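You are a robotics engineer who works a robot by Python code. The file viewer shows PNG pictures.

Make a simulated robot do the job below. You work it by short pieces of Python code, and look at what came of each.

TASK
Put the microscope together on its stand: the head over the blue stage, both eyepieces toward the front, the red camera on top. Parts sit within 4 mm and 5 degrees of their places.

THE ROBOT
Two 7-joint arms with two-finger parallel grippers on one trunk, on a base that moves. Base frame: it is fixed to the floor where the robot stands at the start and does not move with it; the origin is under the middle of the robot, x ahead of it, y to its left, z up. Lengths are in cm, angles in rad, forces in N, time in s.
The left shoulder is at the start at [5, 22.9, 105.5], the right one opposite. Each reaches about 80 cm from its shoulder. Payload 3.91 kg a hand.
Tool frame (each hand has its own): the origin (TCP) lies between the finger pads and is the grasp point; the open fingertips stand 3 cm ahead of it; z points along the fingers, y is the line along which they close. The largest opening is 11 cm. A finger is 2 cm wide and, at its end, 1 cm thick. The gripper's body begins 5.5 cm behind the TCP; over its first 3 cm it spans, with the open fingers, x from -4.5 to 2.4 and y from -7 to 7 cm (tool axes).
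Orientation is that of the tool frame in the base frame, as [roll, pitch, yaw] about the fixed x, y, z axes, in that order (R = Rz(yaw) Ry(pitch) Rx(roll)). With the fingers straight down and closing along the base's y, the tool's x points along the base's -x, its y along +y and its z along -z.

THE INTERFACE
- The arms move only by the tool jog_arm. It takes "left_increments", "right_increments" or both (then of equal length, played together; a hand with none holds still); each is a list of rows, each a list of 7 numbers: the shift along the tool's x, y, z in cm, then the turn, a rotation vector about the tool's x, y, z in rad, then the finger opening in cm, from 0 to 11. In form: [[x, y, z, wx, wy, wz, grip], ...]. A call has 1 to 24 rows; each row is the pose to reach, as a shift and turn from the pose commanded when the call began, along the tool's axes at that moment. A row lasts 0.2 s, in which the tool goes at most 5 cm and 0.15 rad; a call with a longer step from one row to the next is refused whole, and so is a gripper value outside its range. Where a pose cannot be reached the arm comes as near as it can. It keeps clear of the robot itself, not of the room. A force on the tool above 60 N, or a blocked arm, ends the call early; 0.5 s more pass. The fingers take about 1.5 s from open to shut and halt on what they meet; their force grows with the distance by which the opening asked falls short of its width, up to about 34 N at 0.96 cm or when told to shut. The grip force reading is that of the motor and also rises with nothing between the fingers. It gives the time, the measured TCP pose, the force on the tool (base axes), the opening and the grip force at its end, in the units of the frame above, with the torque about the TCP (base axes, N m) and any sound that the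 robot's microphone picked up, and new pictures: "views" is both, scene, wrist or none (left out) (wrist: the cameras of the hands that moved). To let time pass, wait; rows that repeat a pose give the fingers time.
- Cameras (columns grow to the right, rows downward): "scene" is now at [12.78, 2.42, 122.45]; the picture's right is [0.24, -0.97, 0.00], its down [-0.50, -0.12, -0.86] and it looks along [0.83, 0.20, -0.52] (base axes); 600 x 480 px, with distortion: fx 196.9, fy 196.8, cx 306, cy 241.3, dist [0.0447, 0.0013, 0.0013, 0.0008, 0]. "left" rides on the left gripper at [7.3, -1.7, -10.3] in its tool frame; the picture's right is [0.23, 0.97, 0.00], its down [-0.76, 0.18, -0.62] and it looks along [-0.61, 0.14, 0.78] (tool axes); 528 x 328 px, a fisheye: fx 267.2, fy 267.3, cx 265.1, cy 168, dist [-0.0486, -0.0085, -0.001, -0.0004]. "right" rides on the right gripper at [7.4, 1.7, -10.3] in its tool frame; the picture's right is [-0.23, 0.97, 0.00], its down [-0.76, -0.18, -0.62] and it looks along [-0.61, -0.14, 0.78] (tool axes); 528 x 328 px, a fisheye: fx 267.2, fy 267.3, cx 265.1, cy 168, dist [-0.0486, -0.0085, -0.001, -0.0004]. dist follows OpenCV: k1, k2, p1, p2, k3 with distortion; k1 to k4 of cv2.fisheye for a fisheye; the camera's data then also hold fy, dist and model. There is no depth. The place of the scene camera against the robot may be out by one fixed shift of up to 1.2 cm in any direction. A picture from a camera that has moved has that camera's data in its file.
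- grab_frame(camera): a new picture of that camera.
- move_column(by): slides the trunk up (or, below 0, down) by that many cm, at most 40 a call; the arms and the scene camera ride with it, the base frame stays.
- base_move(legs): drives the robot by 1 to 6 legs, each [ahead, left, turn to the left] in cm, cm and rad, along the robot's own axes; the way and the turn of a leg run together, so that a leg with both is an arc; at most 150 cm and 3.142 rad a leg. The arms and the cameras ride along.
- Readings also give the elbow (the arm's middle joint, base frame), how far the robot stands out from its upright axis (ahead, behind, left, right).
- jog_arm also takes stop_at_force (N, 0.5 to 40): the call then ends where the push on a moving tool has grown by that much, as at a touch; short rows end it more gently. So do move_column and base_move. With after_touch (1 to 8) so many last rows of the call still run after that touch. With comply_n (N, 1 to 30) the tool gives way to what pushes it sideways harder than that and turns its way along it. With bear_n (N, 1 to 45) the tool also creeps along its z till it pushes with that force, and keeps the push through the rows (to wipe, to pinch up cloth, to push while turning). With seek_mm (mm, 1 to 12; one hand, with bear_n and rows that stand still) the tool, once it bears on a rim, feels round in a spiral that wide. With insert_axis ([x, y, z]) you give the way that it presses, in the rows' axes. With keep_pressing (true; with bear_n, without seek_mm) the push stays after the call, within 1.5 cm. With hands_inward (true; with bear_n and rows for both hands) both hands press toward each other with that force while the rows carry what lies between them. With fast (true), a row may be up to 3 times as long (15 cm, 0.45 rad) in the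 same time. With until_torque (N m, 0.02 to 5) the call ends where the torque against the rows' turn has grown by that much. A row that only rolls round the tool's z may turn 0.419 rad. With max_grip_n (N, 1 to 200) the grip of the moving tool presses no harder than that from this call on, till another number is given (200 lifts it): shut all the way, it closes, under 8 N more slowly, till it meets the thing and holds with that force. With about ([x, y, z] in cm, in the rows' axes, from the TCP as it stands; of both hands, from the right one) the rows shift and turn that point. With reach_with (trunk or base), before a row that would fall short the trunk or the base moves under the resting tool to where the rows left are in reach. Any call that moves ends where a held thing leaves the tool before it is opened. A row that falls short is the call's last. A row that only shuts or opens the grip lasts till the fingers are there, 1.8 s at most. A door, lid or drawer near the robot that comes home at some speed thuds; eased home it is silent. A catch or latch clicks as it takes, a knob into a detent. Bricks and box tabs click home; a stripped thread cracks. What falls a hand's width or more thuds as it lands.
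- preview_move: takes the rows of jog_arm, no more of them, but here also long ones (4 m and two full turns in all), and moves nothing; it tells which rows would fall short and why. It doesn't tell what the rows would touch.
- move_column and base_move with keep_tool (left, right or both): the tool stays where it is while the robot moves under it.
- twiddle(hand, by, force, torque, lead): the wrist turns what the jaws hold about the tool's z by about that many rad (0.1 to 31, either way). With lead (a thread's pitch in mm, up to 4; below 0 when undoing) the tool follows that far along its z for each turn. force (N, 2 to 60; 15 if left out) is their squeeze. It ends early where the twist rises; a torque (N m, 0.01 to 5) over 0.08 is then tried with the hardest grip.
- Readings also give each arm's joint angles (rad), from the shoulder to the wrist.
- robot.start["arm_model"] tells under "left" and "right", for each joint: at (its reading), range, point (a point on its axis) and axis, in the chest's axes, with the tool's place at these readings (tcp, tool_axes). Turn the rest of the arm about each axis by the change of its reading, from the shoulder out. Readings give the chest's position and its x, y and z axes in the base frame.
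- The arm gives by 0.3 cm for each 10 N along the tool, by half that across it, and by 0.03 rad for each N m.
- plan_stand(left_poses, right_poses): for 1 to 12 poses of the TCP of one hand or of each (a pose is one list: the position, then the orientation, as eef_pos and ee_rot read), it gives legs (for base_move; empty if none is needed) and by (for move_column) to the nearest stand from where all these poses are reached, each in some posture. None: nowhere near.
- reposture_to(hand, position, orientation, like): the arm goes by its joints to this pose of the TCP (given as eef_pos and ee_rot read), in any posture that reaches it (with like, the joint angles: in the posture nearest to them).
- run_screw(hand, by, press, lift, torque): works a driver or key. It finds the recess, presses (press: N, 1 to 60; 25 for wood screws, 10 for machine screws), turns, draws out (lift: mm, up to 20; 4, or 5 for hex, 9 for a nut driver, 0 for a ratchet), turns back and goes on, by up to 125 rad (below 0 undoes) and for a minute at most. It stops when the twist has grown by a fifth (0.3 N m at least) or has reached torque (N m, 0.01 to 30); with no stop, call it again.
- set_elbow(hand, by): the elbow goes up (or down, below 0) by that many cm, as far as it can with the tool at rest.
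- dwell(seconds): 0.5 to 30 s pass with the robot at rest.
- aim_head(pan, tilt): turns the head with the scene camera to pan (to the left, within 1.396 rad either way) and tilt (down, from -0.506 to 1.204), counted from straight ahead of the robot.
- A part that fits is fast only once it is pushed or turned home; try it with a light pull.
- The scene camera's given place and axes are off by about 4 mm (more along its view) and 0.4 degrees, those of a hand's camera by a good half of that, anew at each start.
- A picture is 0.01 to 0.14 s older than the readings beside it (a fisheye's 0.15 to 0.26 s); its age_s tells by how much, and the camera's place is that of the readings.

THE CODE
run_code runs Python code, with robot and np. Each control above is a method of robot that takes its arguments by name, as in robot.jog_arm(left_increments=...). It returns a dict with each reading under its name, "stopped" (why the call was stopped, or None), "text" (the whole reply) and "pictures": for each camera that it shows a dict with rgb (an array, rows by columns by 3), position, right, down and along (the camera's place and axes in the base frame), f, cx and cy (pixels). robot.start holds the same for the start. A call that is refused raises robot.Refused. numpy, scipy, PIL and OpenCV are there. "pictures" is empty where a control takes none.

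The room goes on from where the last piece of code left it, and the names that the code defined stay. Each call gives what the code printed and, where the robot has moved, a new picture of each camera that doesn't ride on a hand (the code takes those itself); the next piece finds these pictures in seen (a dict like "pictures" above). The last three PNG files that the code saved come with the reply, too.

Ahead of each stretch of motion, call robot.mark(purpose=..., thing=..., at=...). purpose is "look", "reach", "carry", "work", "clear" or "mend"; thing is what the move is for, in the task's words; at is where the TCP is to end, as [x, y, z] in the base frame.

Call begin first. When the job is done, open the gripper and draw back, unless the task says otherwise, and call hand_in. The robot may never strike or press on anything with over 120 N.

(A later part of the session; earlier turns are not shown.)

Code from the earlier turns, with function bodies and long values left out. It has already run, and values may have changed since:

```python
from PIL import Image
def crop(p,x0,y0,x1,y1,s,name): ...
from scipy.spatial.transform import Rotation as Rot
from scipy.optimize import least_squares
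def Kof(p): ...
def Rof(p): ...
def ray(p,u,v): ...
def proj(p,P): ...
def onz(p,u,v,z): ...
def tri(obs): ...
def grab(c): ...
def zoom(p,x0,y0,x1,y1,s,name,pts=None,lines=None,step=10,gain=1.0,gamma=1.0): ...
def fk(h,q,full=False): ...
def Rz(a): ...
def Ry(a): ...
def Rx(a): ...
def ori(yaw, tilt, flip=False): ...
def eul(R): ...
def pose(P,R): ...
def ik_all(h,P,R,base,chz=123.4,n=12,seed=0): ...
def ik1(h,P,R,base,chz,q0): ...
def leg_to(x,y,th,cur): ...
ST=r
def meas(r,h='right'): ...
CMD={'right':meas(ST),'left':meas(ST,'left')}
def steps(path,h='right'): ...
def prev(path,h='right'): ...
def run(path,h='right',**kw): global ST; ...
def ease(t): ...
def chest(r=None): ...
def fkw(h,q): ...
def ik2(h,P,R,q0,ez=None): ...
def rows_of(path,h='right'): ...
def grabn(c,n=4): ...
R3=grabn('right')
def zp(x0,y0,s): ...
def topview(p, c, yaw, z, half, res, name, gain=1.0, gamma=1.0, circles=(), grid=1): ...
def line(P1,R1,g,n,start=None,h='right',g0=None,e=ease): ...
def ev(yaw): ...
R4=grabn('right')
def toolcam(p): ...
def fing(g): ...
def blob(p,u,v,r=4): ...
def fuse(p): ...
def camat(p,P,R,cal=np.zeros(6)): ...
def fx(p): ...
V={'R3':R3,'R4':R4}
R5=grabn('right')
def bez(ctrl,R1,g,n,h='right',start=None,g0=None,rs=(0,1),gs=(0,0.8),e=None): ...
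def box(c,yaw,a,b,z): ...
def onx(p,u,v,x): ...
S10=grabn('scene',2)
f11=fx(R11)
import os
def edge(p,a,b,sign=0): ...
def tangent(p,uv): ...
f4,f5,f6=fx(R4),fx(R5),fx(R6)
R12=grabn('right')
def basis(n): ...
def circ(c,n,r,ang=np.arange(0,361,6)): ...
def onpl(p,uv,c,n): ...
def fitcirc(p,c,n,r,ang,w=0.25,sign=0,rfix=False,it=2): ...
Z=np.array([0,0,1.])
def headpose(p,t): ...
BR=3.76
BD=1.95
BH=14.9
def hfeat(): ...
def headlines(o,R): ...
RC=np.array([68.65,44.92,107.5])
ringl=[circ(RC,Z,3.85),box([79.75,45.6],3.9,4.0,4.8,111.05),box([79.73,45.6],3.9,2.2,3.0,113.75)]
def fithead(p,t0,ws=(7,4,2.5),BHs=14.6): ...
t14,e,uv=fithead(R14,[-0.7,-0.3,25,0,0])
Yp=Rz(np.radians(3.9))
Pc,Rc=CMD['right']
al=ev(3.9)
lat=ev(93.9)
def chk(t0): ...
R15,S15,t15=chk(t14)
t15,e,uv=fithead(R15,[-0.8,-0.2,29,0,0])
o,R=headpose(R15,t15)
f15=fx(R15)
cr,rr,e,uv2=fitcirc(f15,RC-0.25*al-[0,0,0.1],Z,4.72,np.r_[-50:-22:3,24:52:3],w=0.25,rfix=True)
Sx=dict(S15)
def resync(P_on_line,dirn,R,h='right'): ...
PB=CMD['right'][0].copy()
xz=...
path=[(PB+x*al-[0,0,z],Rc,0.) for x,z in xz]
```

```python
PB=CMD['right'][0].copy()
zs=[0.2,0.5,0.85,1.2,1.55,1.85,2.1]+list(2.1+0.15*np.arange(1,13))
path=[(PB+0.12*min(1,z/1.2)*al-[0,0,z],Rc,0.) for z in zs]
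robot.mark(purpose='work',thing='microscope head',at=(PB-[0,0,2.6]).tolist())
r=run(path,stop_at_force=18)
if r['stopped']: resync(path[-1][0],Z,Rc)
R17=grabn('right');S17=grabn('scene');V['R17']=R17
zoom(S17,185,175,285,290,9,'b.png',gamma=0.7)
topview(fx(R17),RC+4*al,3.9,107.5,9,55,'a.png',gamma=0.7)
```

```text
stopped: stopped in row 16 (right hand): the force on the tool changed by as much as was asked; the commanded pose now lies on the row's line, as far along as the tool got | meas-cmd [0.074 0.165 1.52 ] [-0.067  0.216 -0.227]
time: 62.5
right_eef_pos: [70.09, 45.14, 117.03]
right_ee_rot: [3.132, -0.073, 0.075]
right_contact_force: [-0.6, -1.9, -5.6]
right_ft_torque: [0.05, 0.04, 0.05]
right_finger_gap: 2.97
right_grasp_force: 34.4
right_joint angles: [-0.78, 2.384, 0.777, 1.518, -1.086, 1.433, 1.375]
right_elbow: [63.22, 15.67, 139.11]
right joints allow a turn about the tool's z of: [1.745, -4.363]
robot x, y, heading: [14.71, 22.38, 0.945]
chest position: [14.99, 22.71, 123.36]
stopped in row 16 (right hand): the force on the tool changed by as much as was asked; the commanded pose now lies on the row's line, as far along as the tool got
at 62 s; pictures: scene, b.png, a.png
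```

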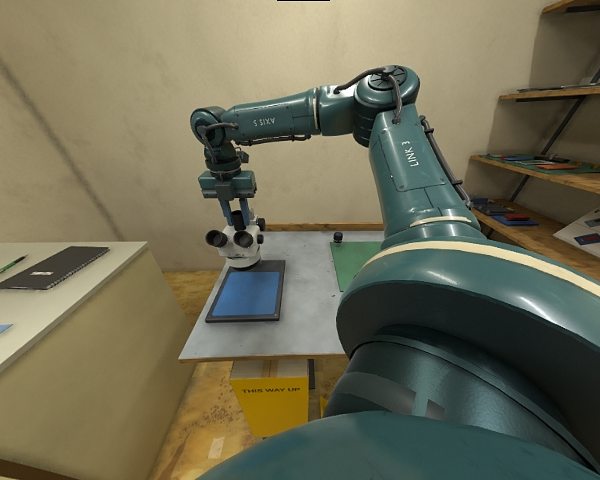

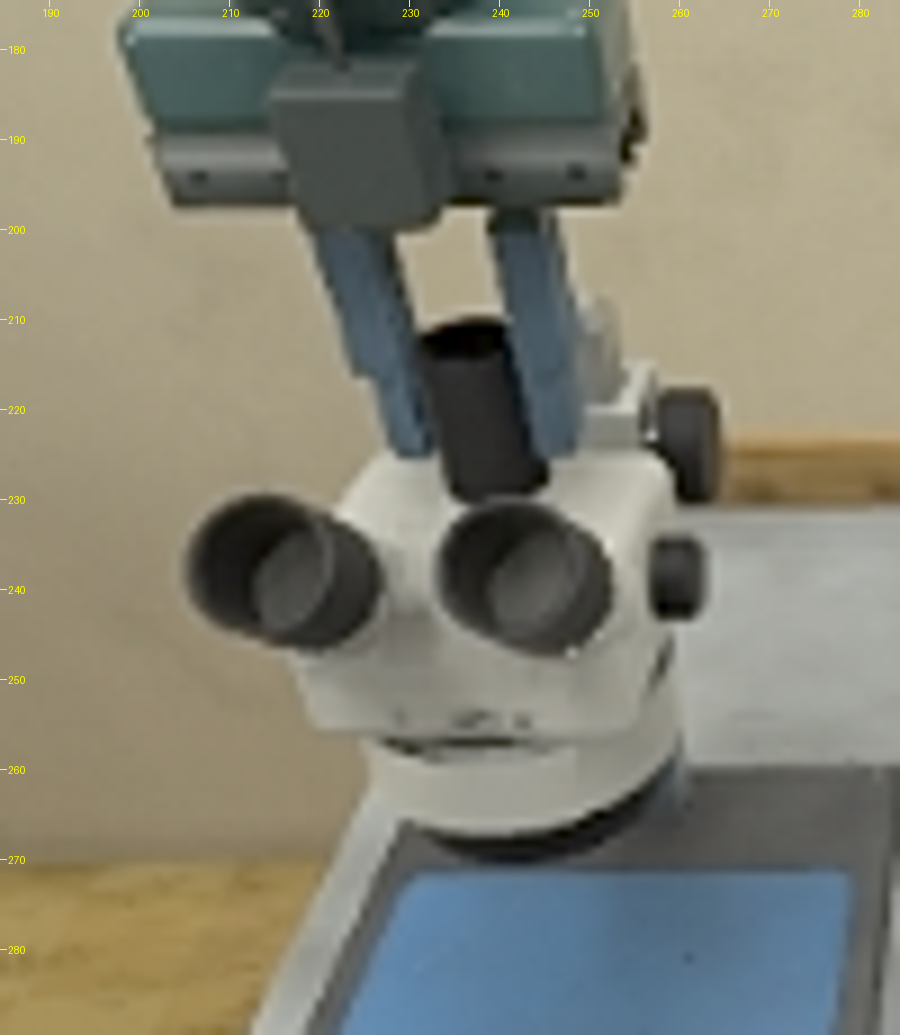

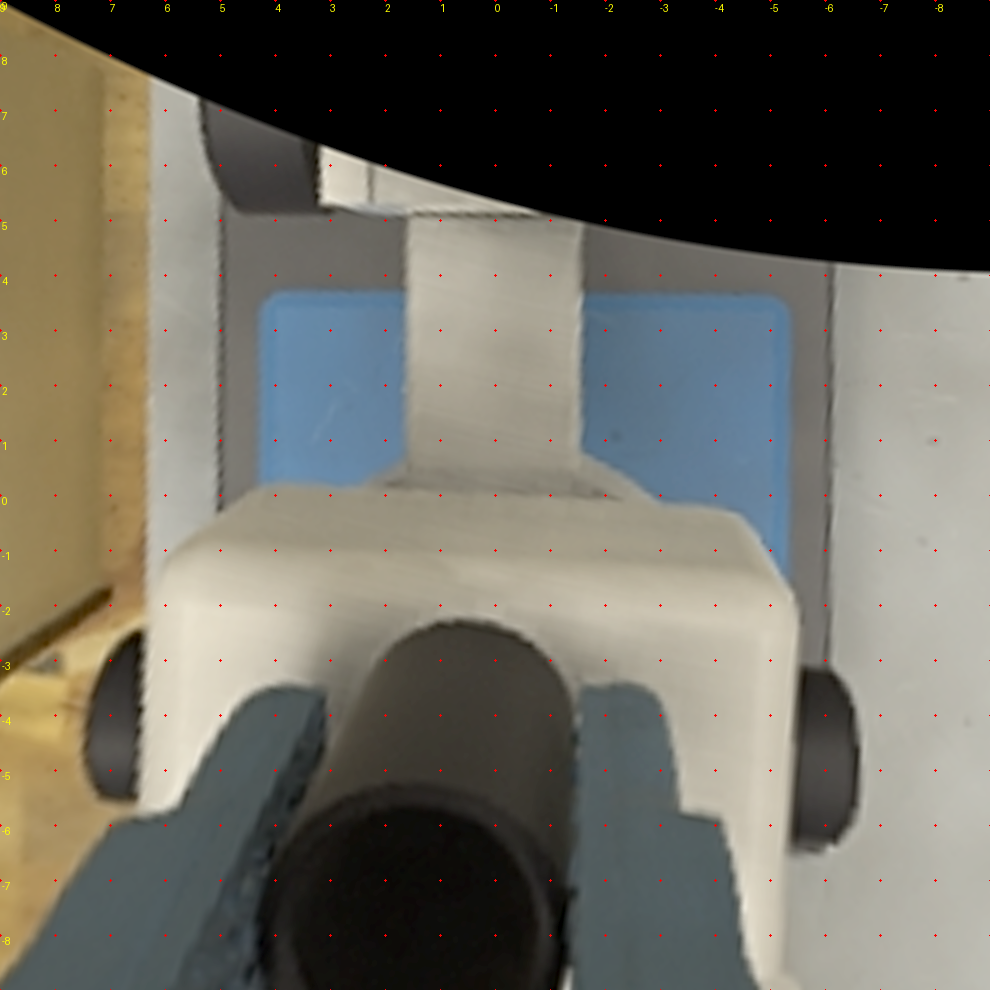

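```python
def lineyaw(p,x0,ys,z,w=0.5,slope=0):
    f=fx(p);q=[]
    for y in ys:
        c=RC+(x0+slope*y)*al+y*lat;c[2]=z
        a,b=proj(f,[c-w*al,c+w*al]);q.append(Yp.T@(onz(f,*edge(p,a,b),z)-RC))
    q=np.array(q);k=np.polyfit(q[:,1],q[:,0],1);return -np.degrees(np.arctan(k[0])),k[1],np.std(q[:,0]-np.polyval(k,q[:,1]))
ysb=np.r_[-3.9:-3.0:0.15,2.7:4.0:0.15];yss=np.r_[-4.8:-2:0.2,2:3.9:0.2]
yb=lineyaw(R17,4.0,ysb,107.5,0.3,0.05);ys_=lineyaw(R17,7.67,yss,107.5,0.3);print(yb,ys_)
dy=ys_[0]-yb[0]+0.1
Pc,Rc=CMD['right'];Rn=Rz(np.radians(dy))@Rc
r=run(line(Pc-[0,0,0.12],Rn,0.,4))
R18=grabn('right');S18=grabn('scene');V['R18']=R18
print(lineyaw(R18,4.0,ysb,107.5,0.35,0.0),lineyaw(R18,7.67,yss,107.5,0.3))
zoom(S18,185,175,285,290,9,'b.png',gamma=0.7)
topview(fx(R18),RC+4*al,3.9,107.5,9,55,'a.png',gamma=0.7)
```

```text
(np.float64(-3.1320933376941893), np.float64(4.01237859971054), np.float64(0.011235447150913415)) (np.float64(-0.48101265851666614), np.float64(7.675022797727254), np.float64(0.008014179327779345))
stopped: None | meas-cmd [0.064 0.155 0.1  ] [ 0.242  0.426 -0.375]
time: 63.4
right_eef_pos: [70.08, 45.13, 117.01]
right_ee_rot: [3.138, -0.07, 0.12]
right_contact_force: [0.6, 0.5, -4.5]
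right_ft_torque: [0.26, 0.01, -0.08]
right_finger_gap: 2.97
right_grasp_force: 33.9
right_joint angles: [-0.778, 2.374, 0.782, 1.527, -1.091, 1.426, 1.337]
right_elbow: [62.97, 15.62, 138.74]
right joints allow a turn about the tool's z of: [1.745, -4.363]
robot x, y, heading: [14.72, 22.39, 0.945]
chest position: [15.02, 22.74, 123.38]
(np.float64(-0.8627768165863164), np.float64(3.9533920498857817), np.float64(0.01005652835866174)) (np.float64(0.1602896141834776), np.float64(7.6030806609495025), np.float64(0.00915686329656745))
at 63 s; pictures: scene, b.png, a.png
```

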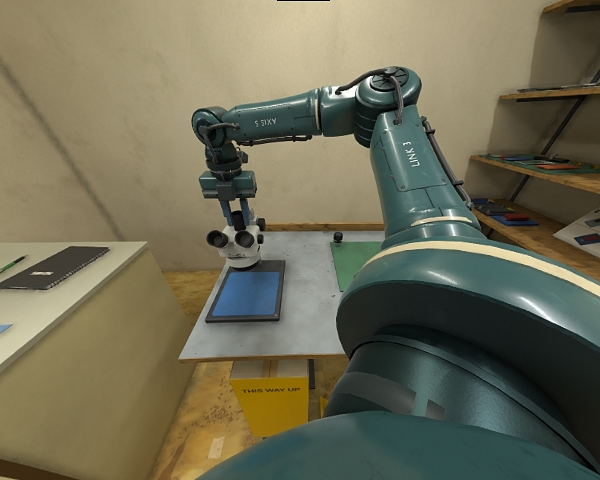

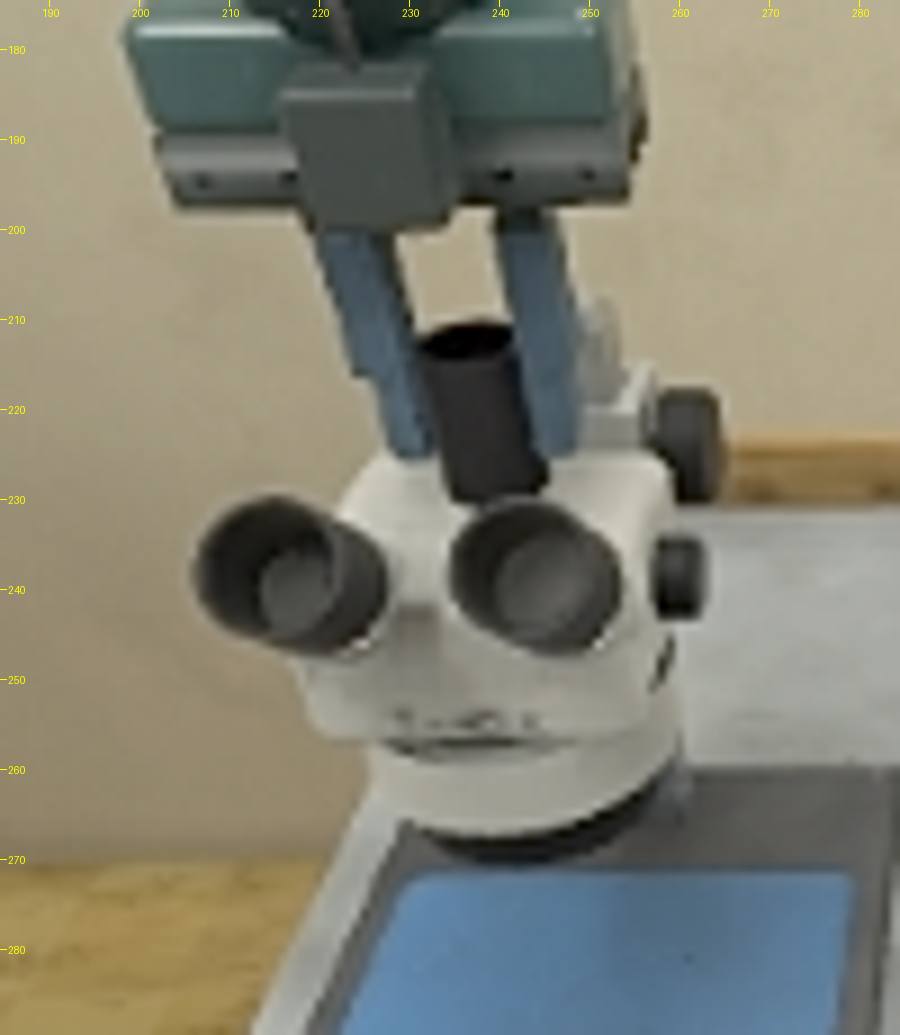

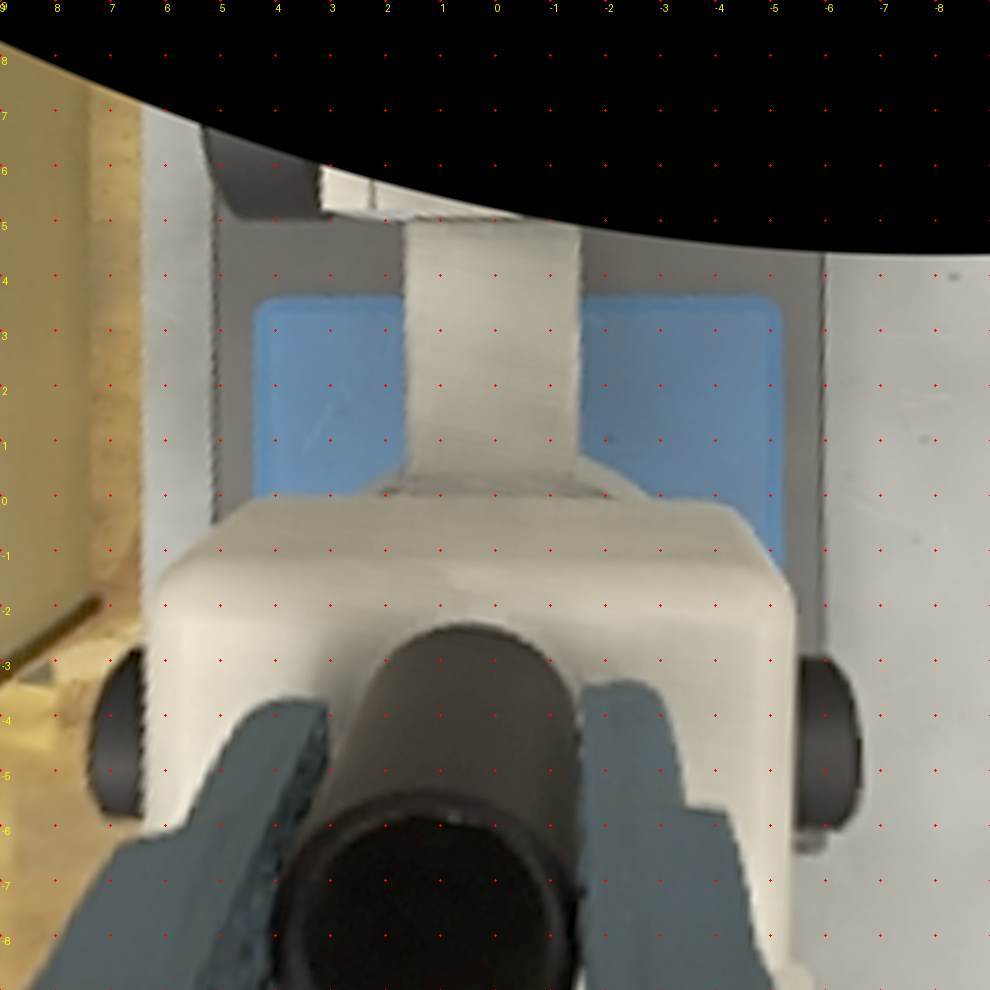

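```python
Pc,Rc=CMD['right'];Rn=Rz(np.radians(0.9))@Rc;Pn=Pc-[0,0,0.12]
U=np.array([63.5,40.5,125.5]);RU=ori(4,14,1)
path=line(Pn,Rn,0.,2)+[(Pn,Rn,6.)]+bez([Pn+[-0.2,0,7],U+[3,2.5,0],U],RU,7.,9,start=(Pn,Rn),g0=6.,rs=(0.3,1))
t=robot.preview_move(right_increments=rows_of(path))['text'];print(t,steps(path));print(np.array([p[0] for p in path]))
if t.startswith('every'):
    robot.mark(purpose='clear',thing='microscope head',at=U.tolist())
    r=run(path);R19=grabn('right');S19=grabn('scene');V['R19']=R19
    zoom(R19,0,0,528,328,2.5,'a.png',step=20,gamma=0.7);zoom(S19,185,190,285,290,10,'b.png',gamma=0.7)
```

```text
every row is in reach (np.float64(2.2136505203616794), 0.03571077331812918)
[[ 70.016  44.975 116.85 ]
 [ 70.016  44.975 116.79 ]
 [ 70.016  44.975 116.79 ]
 [ 69.998  44.972 117.249]
 [ 69.898  44.933 118.476]
 [ 69.59   44.772 120.224]
 [ 68.897  44.366 122.175]
 [ 67.704  43.606 123.878]
 [ 66.204  42.577 124.936]
 [ 64.817  41.552 125.381]
 [ 63.855  40.792 125.492]
 [ 63.5    40.5   125.5  ]]
stopped: None | meas-cmd [ 0.21  0.09 -0.14] [-0.185  0.581 -0.139]
time: 67.3
right_eef_pos: [63.71, 40.59, 125.36]
right_ee_rot: [3.139, -0.234, 0.068]
right_contact_force: [0.2, 0.2, -0.2]
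right_ft_torque: [0.05, 0.0, -0.03]
right_finger_gap: 7.02
right_grasp_force: 0.0
right_joint angles: [-0.461, 2.344, 0.787, 1.813, -1.11, 1.56, 1.59]
right_elbow: [60.19, 10.06, 143.33]
right joints allow a turn about the tool's z of: [1.571, -4.712]
robot x, y, heading: [14.72, 22.38, 0.945]
chest position: [14.84, 22.82, 123.42]
at 67 s; pictures: scene, a.png, b.png
```

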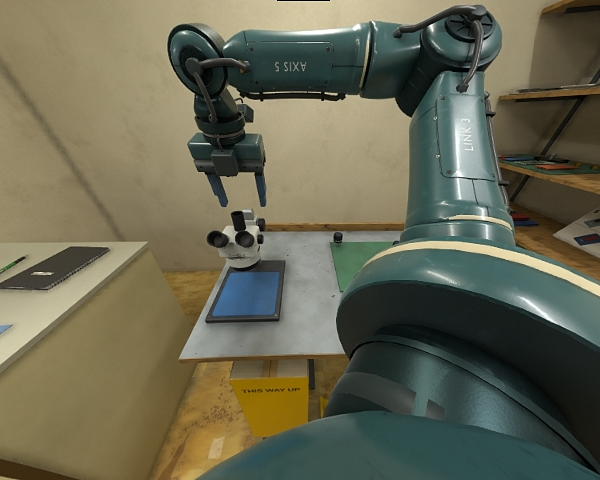

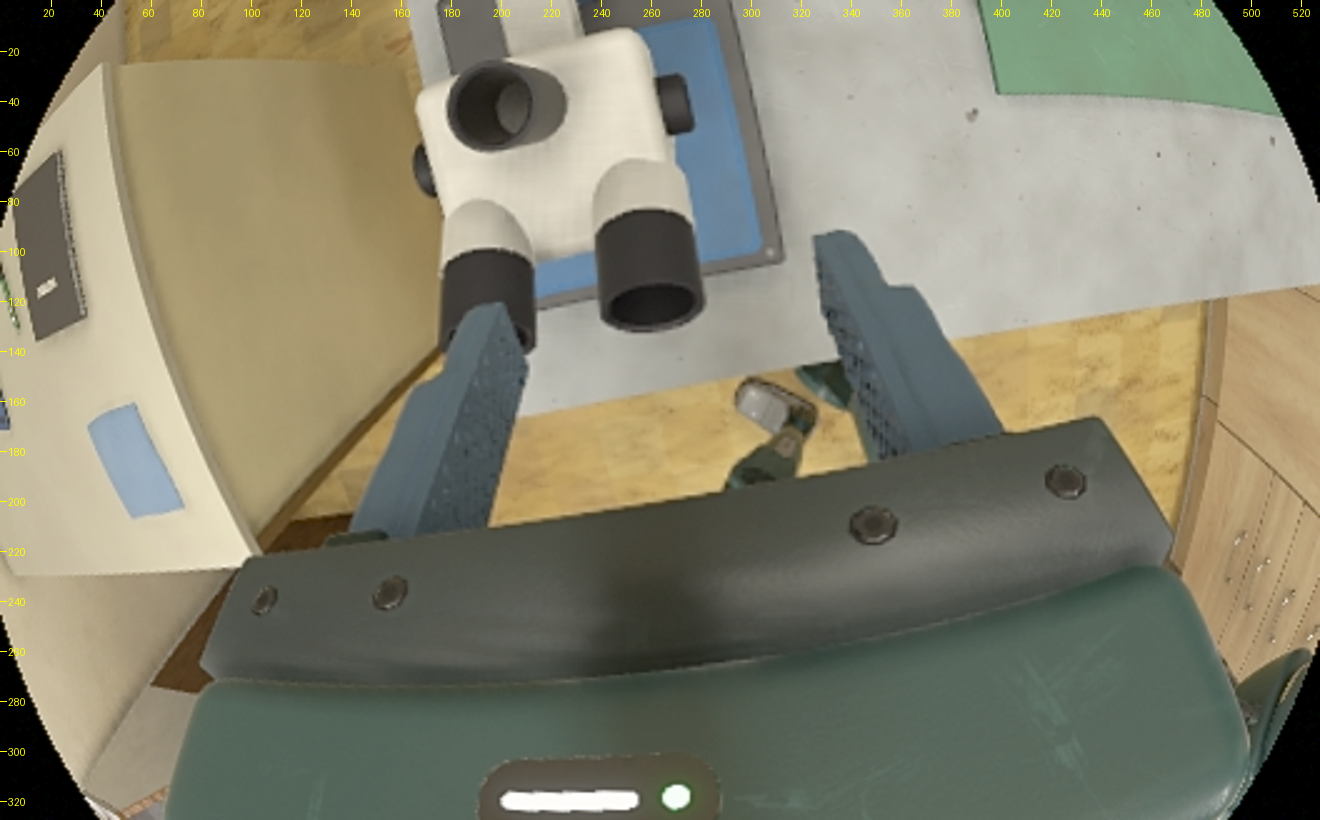

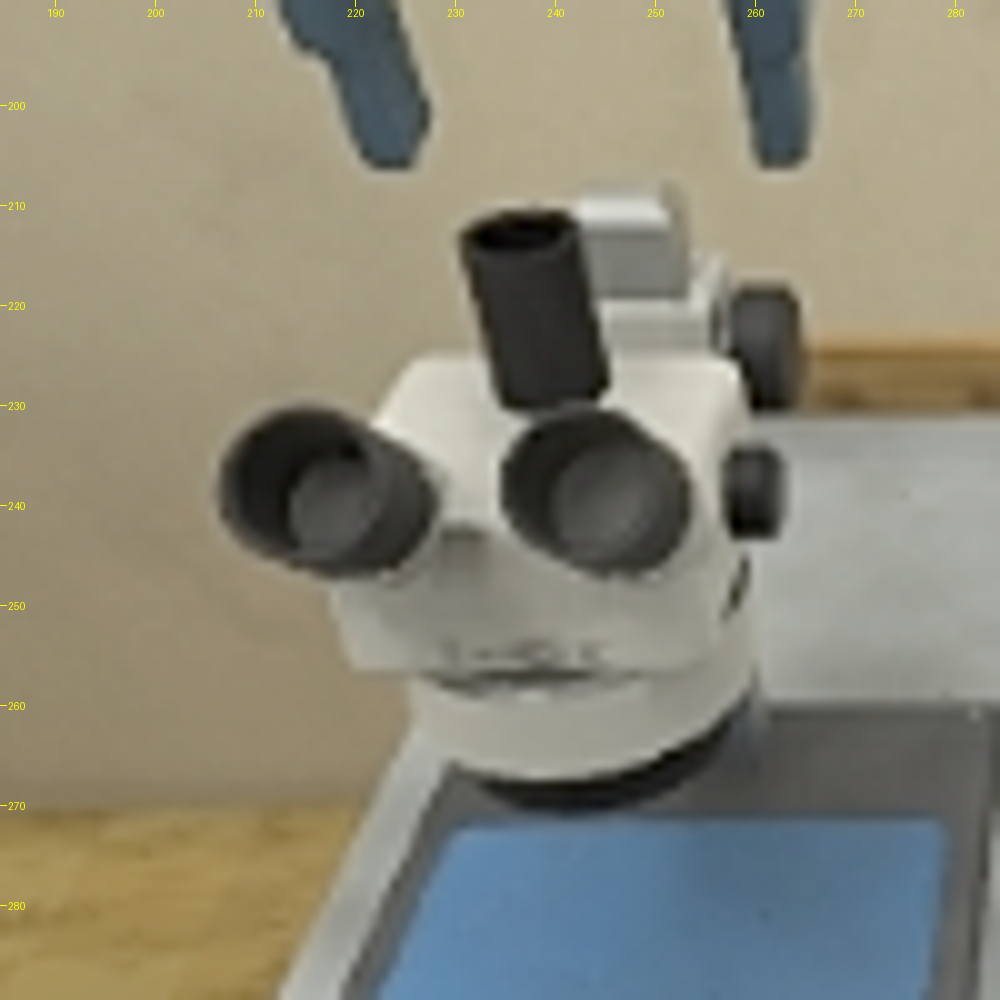

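```python
f19=fx(R19)
cp,rr,e,uv=fitcirc(f19,onz(f19,195.5,42,117.3),Z,1.5,np.r_[10:190:6],w=0.2,sign=1);print('photo',cp,rr,e)
topview(f19,cp-3*al,3.9,112.2,8,65,'a.png',gamma=0.6)
def fitring3(p,c,inc,yaw,specs,ws=(3,2,1.5),pr=(0.05,0.3)):
    # specs: (offset along outward axis, radius, angles, sign)
    x=np.r_[c,inc,yaw,[s[1] for s in specs]];x0=x.copy()
    def ax(x): return Rz(np.radians(x[4]))@Ry(-np.radians(x[3]))@Z
    for w in ws:
        E=[]
        for k,(off,r,ang,sg) in enumerate(specs):
            a=proj(p,circ(x[:3]+off*ax(x),ax(x),x[5+k],ang));t=proj(p,circ(x[:3]+off*ax(x),ax(x),x[5+k],ang+1))-a
            n=np.stack([t[:,1],-t[:,0]],1);n/=np.linalg.norm(n,axis=1)[:,None]
            n*=np.sign(((proj(p,circ(x[:3]+off*ax(x),ax(x),x[5+k]+.1,ang))-a)*n).sum(1))[:,None]
            E.append((np.array([edge(p,u-w*m,u+w*m,sg) for u,m in zip(a,n)]),n))
        def res(x): return np.concatenate([((proj(p,circ(x[:3]+s[0]*ax(x),ax(x),x[5+k],s[2]))-E[k][0])*E[k][1]).sum(1) for k,s in enumerate(specs)]+[[(x[2]-x0[2])*30,(x[3]-x0[3])*pr[0],(x[4]-x0[4])*pr[1]]])
        s=least_squares(res,x,loss='soft_l1',f_scale=0.3);x=s.x
    return x,np.median(np.abs(s.fun)),np.vstack([e for e,n in E])
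x11,e,uv=fitring3(f11,onz(f11,262.5,181,103.1),45,0,[(0,1.5,np.r_[0:360:10],1),(-0.05,1.85,np.r_[95:265:8],1)]);print(x11,e,x11[:3]-[82.29,-15.83,105.5])
x19,e,uv=fitring3(f19,onz(f19,260.5,121.5,114.8),45,3.9,[(0,1.5,np.r_[0:360:10],1),(-0.05,1.85,np.r_[95:265:8],1)]);print(x19,e,Yp.T@(x19[:3]-cp))
zoom(R19,165,10,300,150,7,'b.png',gamma=0.5,pts=uv)
f12=fx(R12)
E1,e=tri([(f4,109.3,31.7),(f5,54.7,59),(f11,58,76),(f12,20.5,89)]);print('ey1',E1,e,tri([(f4,109.3,31.7),(f5,54.7,59)]))
E2_,e=tri([(fx(R3),352.5,125),(f4,428.7,110),(f5,478.3,172.8),(f11,186,40.3),(f12,153.3,54.5)]);print('ey2',E2_,e)
def ontx(p,uv,x): return onpl(toolcam(p),uv,[x,0,0],np.array([1.,0,0]))
print([ontx(R4,uv,1.2) for uv in[(313.5,95.5),(329,94.5),(341,115),(353,116),(383,175)]])
im=Image.new('RGB',(1500,800))
zoom(R5,30,15,135,105,7,'t.png',gamma=0.6,lines=[proj(f5,circ([E1[0],E1[1],z],Z,r)) for z,r in[(E1[2],1.7),(92.7,1.85),(90.7,1.5)]]);im.paste(Image.open('t.png'),(0,0))
zoom(R5,405,110,510,210,7,'t.png',gamma=0.6,lines=[proj(f5,circ([E2_[0],E2_[1],z],Z,r)) for z,r in[(E2_[2],1.7),(92.7,1.85),(90.7,1.5)]]);im.paste(Image.open('t.png'),(750,0));os.remove('t.png');im.save('c.png')
```

```text
photo [ 70.499  45.209 117.3  ] 1.47951818682033 0.007097191659275581
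[ 73.995 -12.672 103.1    45.424   0.791   1.744   1.837] 0.14214763319211524 [-8.295  3.158 -2.4  ]
[ 62.546  41.689 114.8    47.218   3.4     1.793   1.849] 0.1501468733227235 [-8.174 -2.971 -2.5  ]
ey1 [95.198 14.99  96.527] [array([ 2.1, -1. ]), array([-0.3, -1. ]), array([-0.7,  1.4]), array([ 0.1, -0.5])] (array([95.219, 15.542, 96.036]), [array([0.1, 0.3]), array([-0.1, -0.4])])
ey2 [89.998 -7.174 96.145] [array([1.5, 0.3]), array([0.2, 0.9]), array([-1. , -2.2]), array([-1.5,  1.9]), array([ 0.9, -1.4])]
[array([1.2 , 3.03, 3.18]), array([1.2  , 3.871, 2.963]), array([1.2  , 3.92 , 0.484]), array([1.2  , 4.436, 0.207]), array([ 1.2  ,  4.362, -3.979])]
at 67 s; pictures: a.png, b.png, c.png
```

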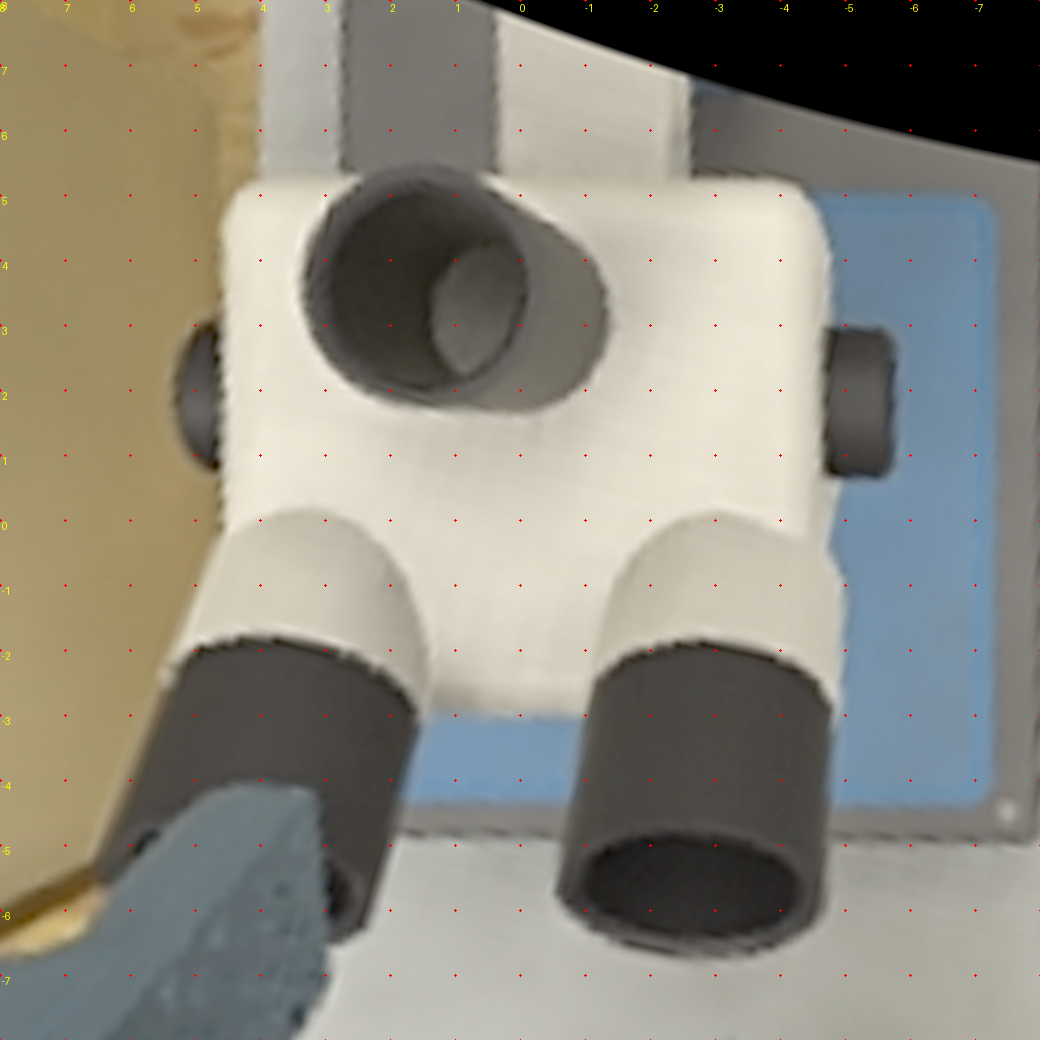

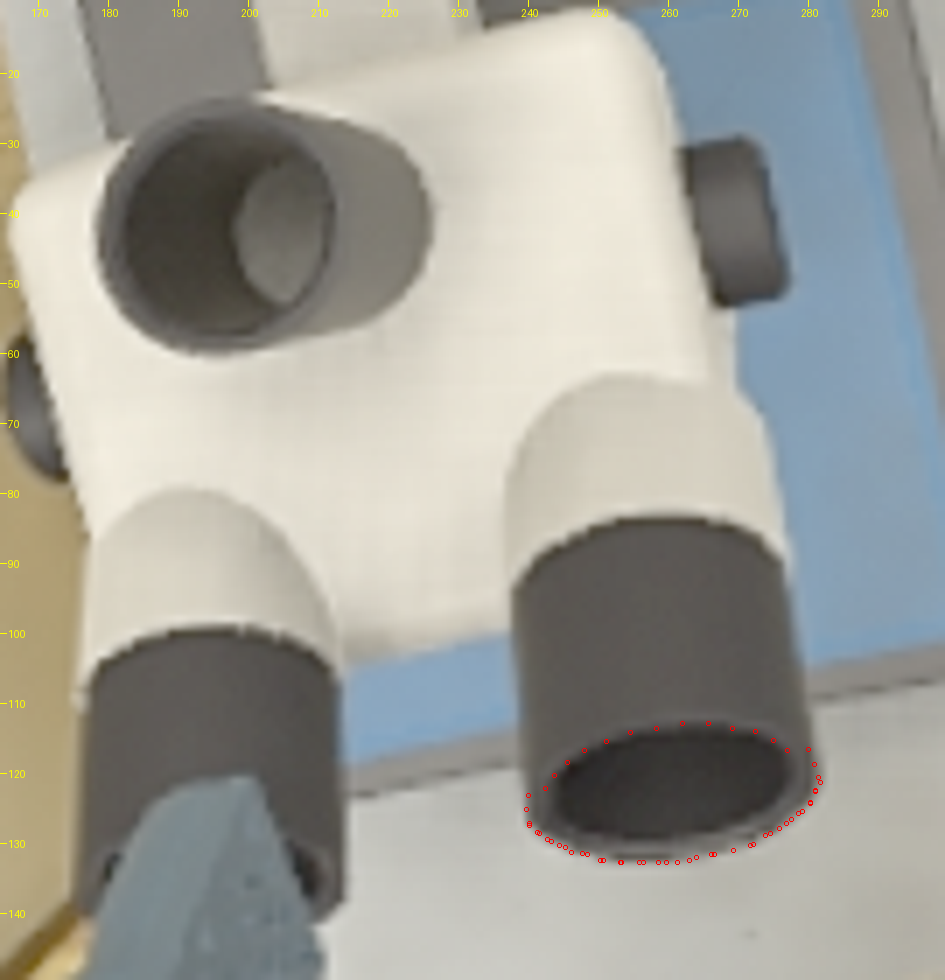

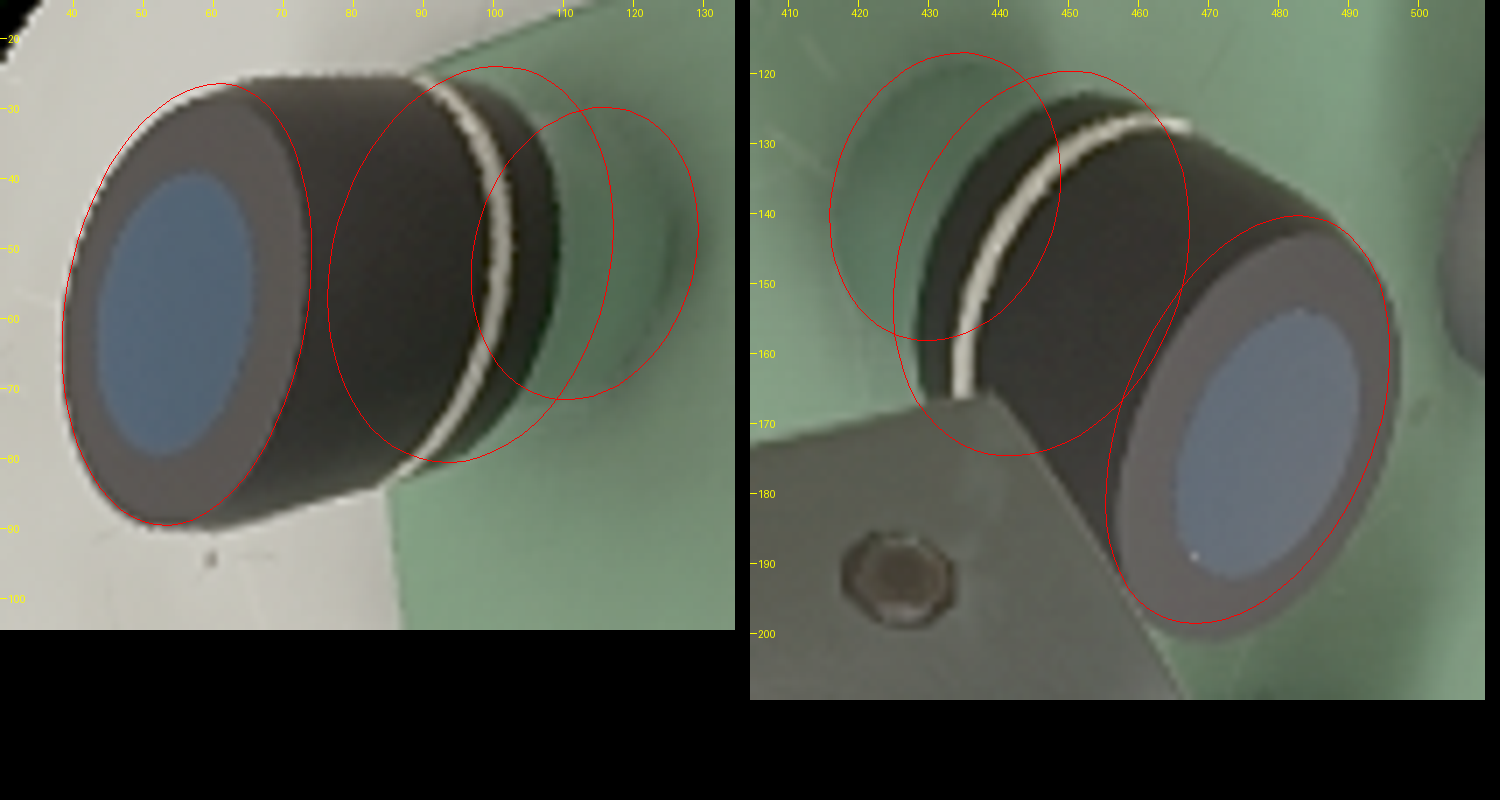

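```python
Re=ori(3.9,10,1);Ge=np.array([95.2,15.45,96.7])-0.53*al;Hv=Ge-6*Re[:,2]
AX=Yp@Ry(-np.radians(46))@Z
MR=np.array([62.55,41.65,114.7]);ML=MR+6.2*lat
Ri=ori(3.9,56,1)
path=bez([[70,24,123],[91,15.5,114],Hv],Re,6.,16)
seq=path[1::2]+[(Ge,Re,6.),(Ge+[-1,0,8],Re,6.),(np.array([75,22,115.]),ori(3.9,30,1),6.),(np.array([59,35,121.]),ori(3.9,50,1),6.),(ML+8.5*AX,Ri,6.),(ML+3.5*AX,Ri,6.)]
prev(seq)
t=robot.preview_move(right_increments=rows_of(path))['text'];print(t,steps(path))
if t.startswith('every') and steps(path)[0]<5:
    robot.mark(purpose='reach',thing='first eyepiece',at=Ge.tolist())
    r=run(path);R20=grabn('right');V['R20']=R20;zoom(R20,0,0,528,328,2.5,'a.png',step=20,gamma=0.7)
```

```text
14 (np.float64(22.317722995866458), 0.34906585039886606)
right hand would fall short: row 13 (row 13: joint 2, 6 at its end (1 is at the shoulder); short by 2.9 cm and 0.017 rad; another posture of the arm reaches the last pose; with reach_with the robot looks for a place from which the rows are in reach)
every row is in reach (np.float64(4.520986808324454), 0.005438807822940446)
stopped: None | meas-cmd [-0.012  0.077 -0.109] [0.076 0.208 0.069]
time: 70.9
right_eef_pos: [93.62, 15.42, 102.5]
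right_ee_rot: [-3.14, -0.171, 0.069]
right_contact_force: [0.2, -0.6, 0.8]
right_ft_torque: [-0.02, 0.02, -0.02]
right_finger_gap: 6.12
right_grasp_force: 0.1
right_joint angles: [-0.712, 1.81, 0.339, 1.107, -1.312, 1.164, 0.518]
right_elbow: [64.73, 1.35, 128.26]
right joints allow a turn about the tool's z of: [2.443, -3.491]
robot x, y, heading: [14.72, 22.38, 0.945]
chest position: [15.0, 22.8, 123.2]
at 71 s; pictures: scene, a.png
```

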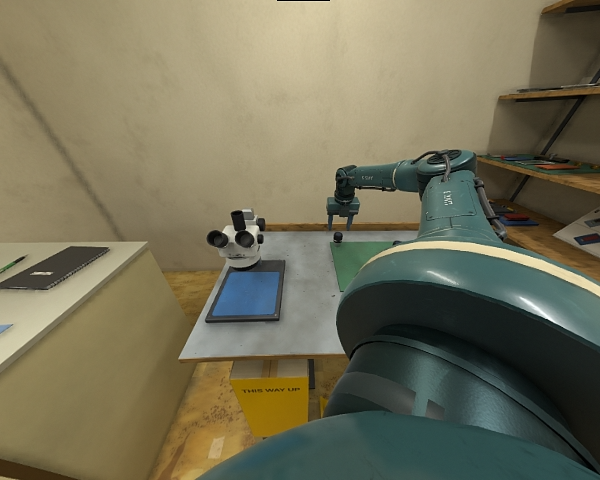

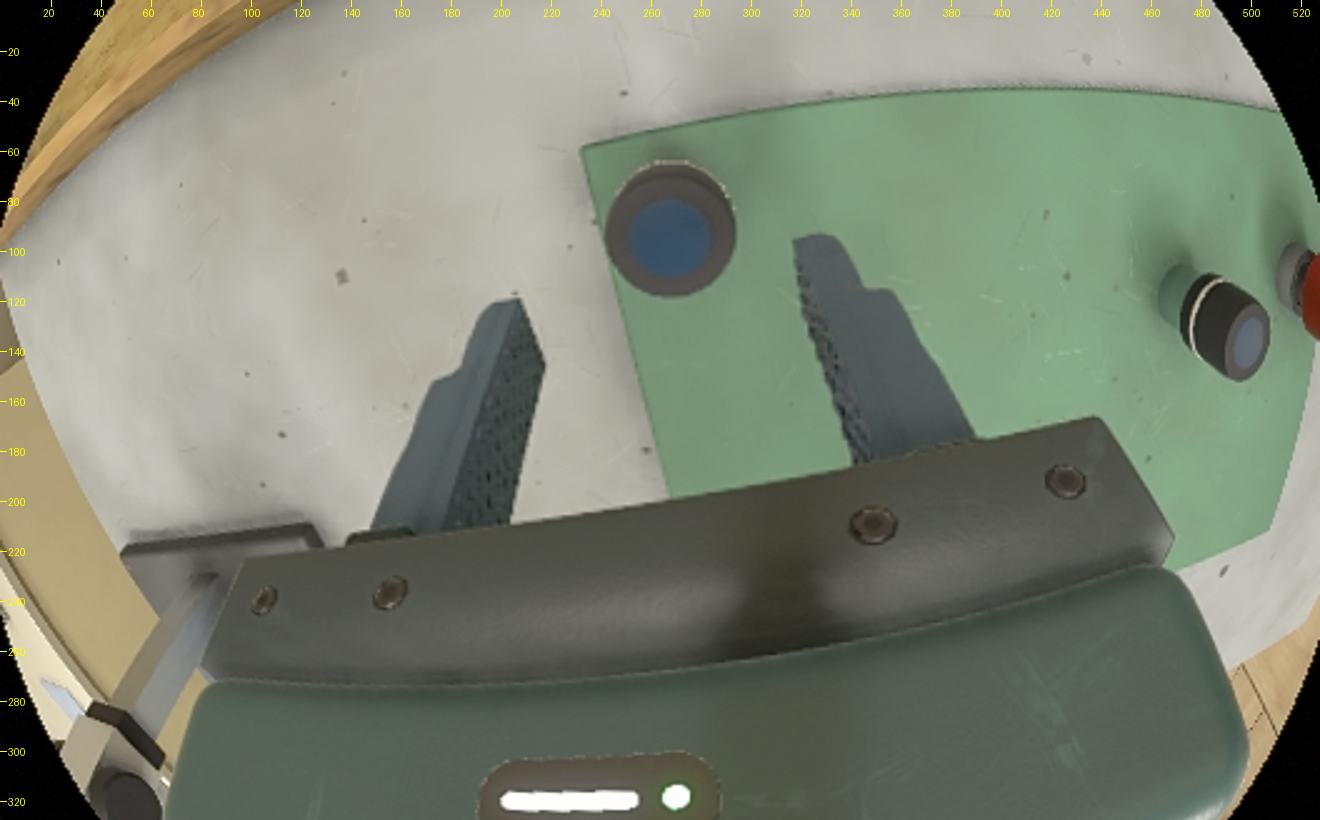

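```python
f20=fx(R20)
ce,rr,e,uv=fitcirc(f20,onz(f20,267,94.3,96.1),Z,1.1,np.r_[0:360:10],w=0.25);print(ce,rr,e,fuse(R20)[0]-R20['cmd'][0])
print(tri([(f4,109.3,31.7),(f5,54.7,59),(f20,*proj(f20,ce)[0])]))
Ge=np.array([ce[0],ce[1],96.75])-0.53*al
for roll in (0,30,60,90,110):
    Ri=Rot.from_rotvec(AX*np.radians(roll)).as_matrix()@ori(3.9,56,1)
    pre=ML+7.8*AX
    p=bez([Ge+[-1,0,14],[62,20,119],pre+[-2,-8,1.5],pre],Ri,0.,14,start=(Ge,Re),g0=0,rs=(0.15,0.95))
    print(roll,robot.preview_move(right_increments=rows_of([(Ge,Re,0.)]+p+[(ML+3.3*AX,Ri,0.),(ML+9*AX,Ri,0.)]))['text'])
    print('   ',ik2('right',pre,Ri,[-0.5,2.4,0.8,2.2,-1.5,1.8,2.4-np.radians(roll)]))
zoom(R20,0,200,140,328,7,'a.png',gamma=0.7)
```

```text
[95.135 15.247 96.1  ] 1.1100640620811506 0.0038834240689162858 [-0.048  0.071 -0.136]
(array([95.179, 15.252, 96.334]), [array([ 0.8, -0. ]), array([-0.7, -0.1]), array([-0.3,  0.2])])
0 right hand would fall short: row 14, 15, 17 (row 14: joint 2, 6 at its end (1 is at the shoulder); short by 1.8 cm and 0.035 rad; another posture of the arm reaches the last pose; with reach_with the robot looks for a place from which the rows are in reach)
    (1.73, array([-1.053,  2.566,  1.305,  2.13 , -1.925,  2.007,  2.221]), array([ 62.787,  23.72 , 136.126]))
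30 right hand would fall short: row 17 (row 17: joint 2, 6 at its end (1 is at the shoulder); short by 1.7 cm and 0.0 rad; another posture of the arm reaches the last pose; with reach_with the robot looks for a place from which the rows are in reach)
    (0.22, array([-1.093,  2.566,  1.359,  2.151, -1.966,  2.007,  1.7  ]), array([ 63.042,  24.109, 135.26 ]))
60 every row is in reach
    (0.0, array([-1.081,  2.52 ,  1.377,  2.174, -1.951,  1.932,  1.157]), array([ 63.554,  22.747, 135.25 ]))
90 every row is in reach
    (0.0, array([-0.891,  2.518,  1.206,  2.165, -1.808,  1.719,  0.645]), array([ 62.167,  20.595, 139.134]))
110 every row is in reach
    (0.0, array([-0.828,  2.522,  1.15 ,  2.139, -1.726,  1.642,  0.274]), array([ 61.553,  19.879, 140.37 ]))
at 71 s; pictures: scene, a.png
```

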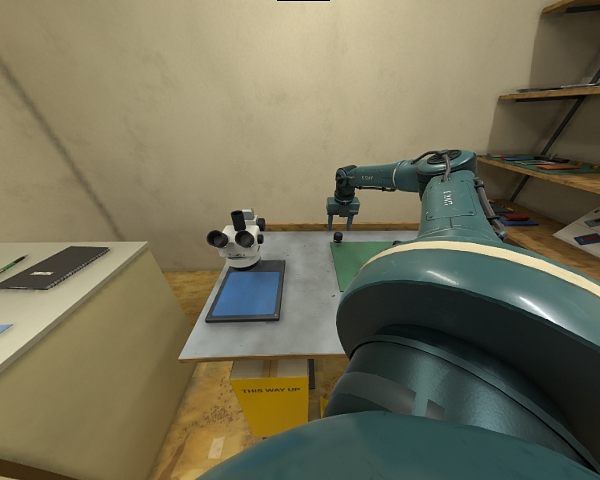

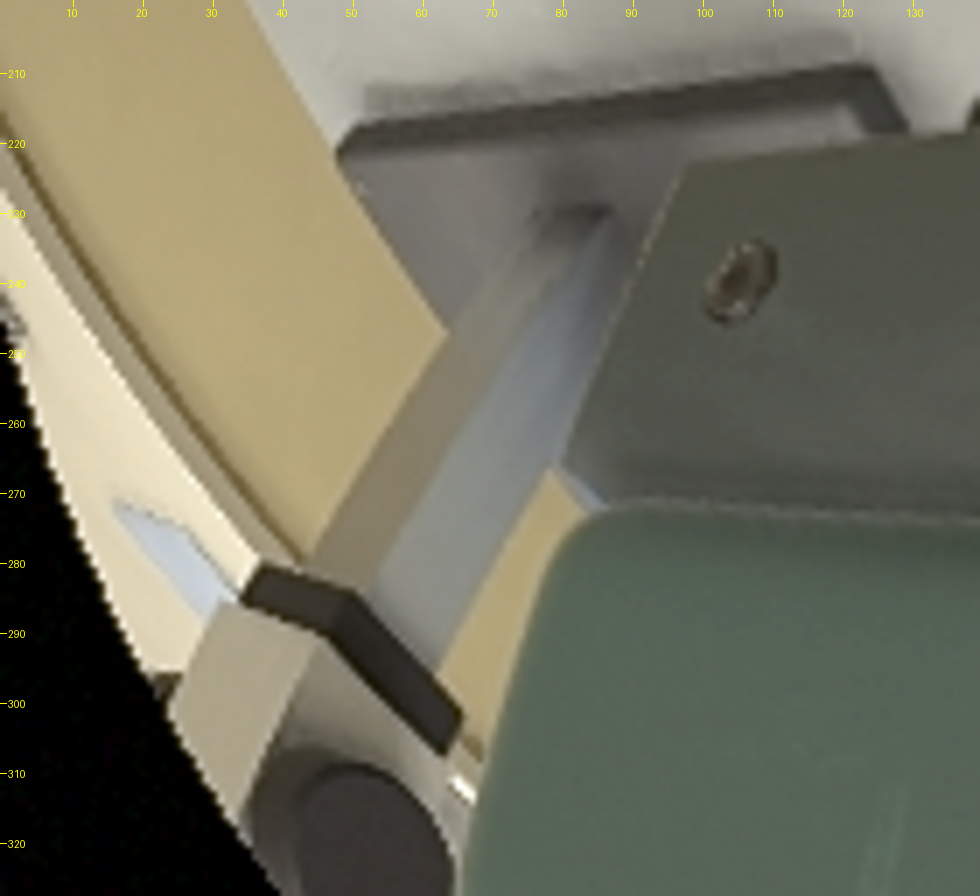

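```python
Ge=np.array([95.16,15.24,96.8])-0.53*al-np.array([-0.04,0.06,-0.12])
r=run(line(Ge,Re,5.0,6)+[(Ge,Re,0.)]);R21=grabn('right');V['R21']=R21;zoom(R21,190,80,350,210,7,'a.png',gamma=0.6)
```

```text
stopped: None | meas-cmd [-0.241  0.096 -0.17 ] [-0.055  0.314 -0.01 ]
time: 73.1
right_eef_pos: [94.43, 15.24, 96.75]
right_ee_rot: [3.141, -0.169, 0.068]
right_contact_force: [-0.2, 0.4, 0.1]
right_ft_torque: [0.02, 0.03, 0.01]
right_finger_gap: 3.54
right_grasp_force: 33.8
right_joint angles: [-1.021, 1.881, 0.391, 0.998, -1.121, 0.986, 0.436]
right_elbow: [65.86, 4.19, 127.29]
right joints allow a turn about the tool's z of: [3.316, -3.491]
robot x, y, heading: [14.72, 22.39, 0.945]
chest position: [15.0, 22.81, 123.2]
at 73 s; pictures: scene, a.png
```

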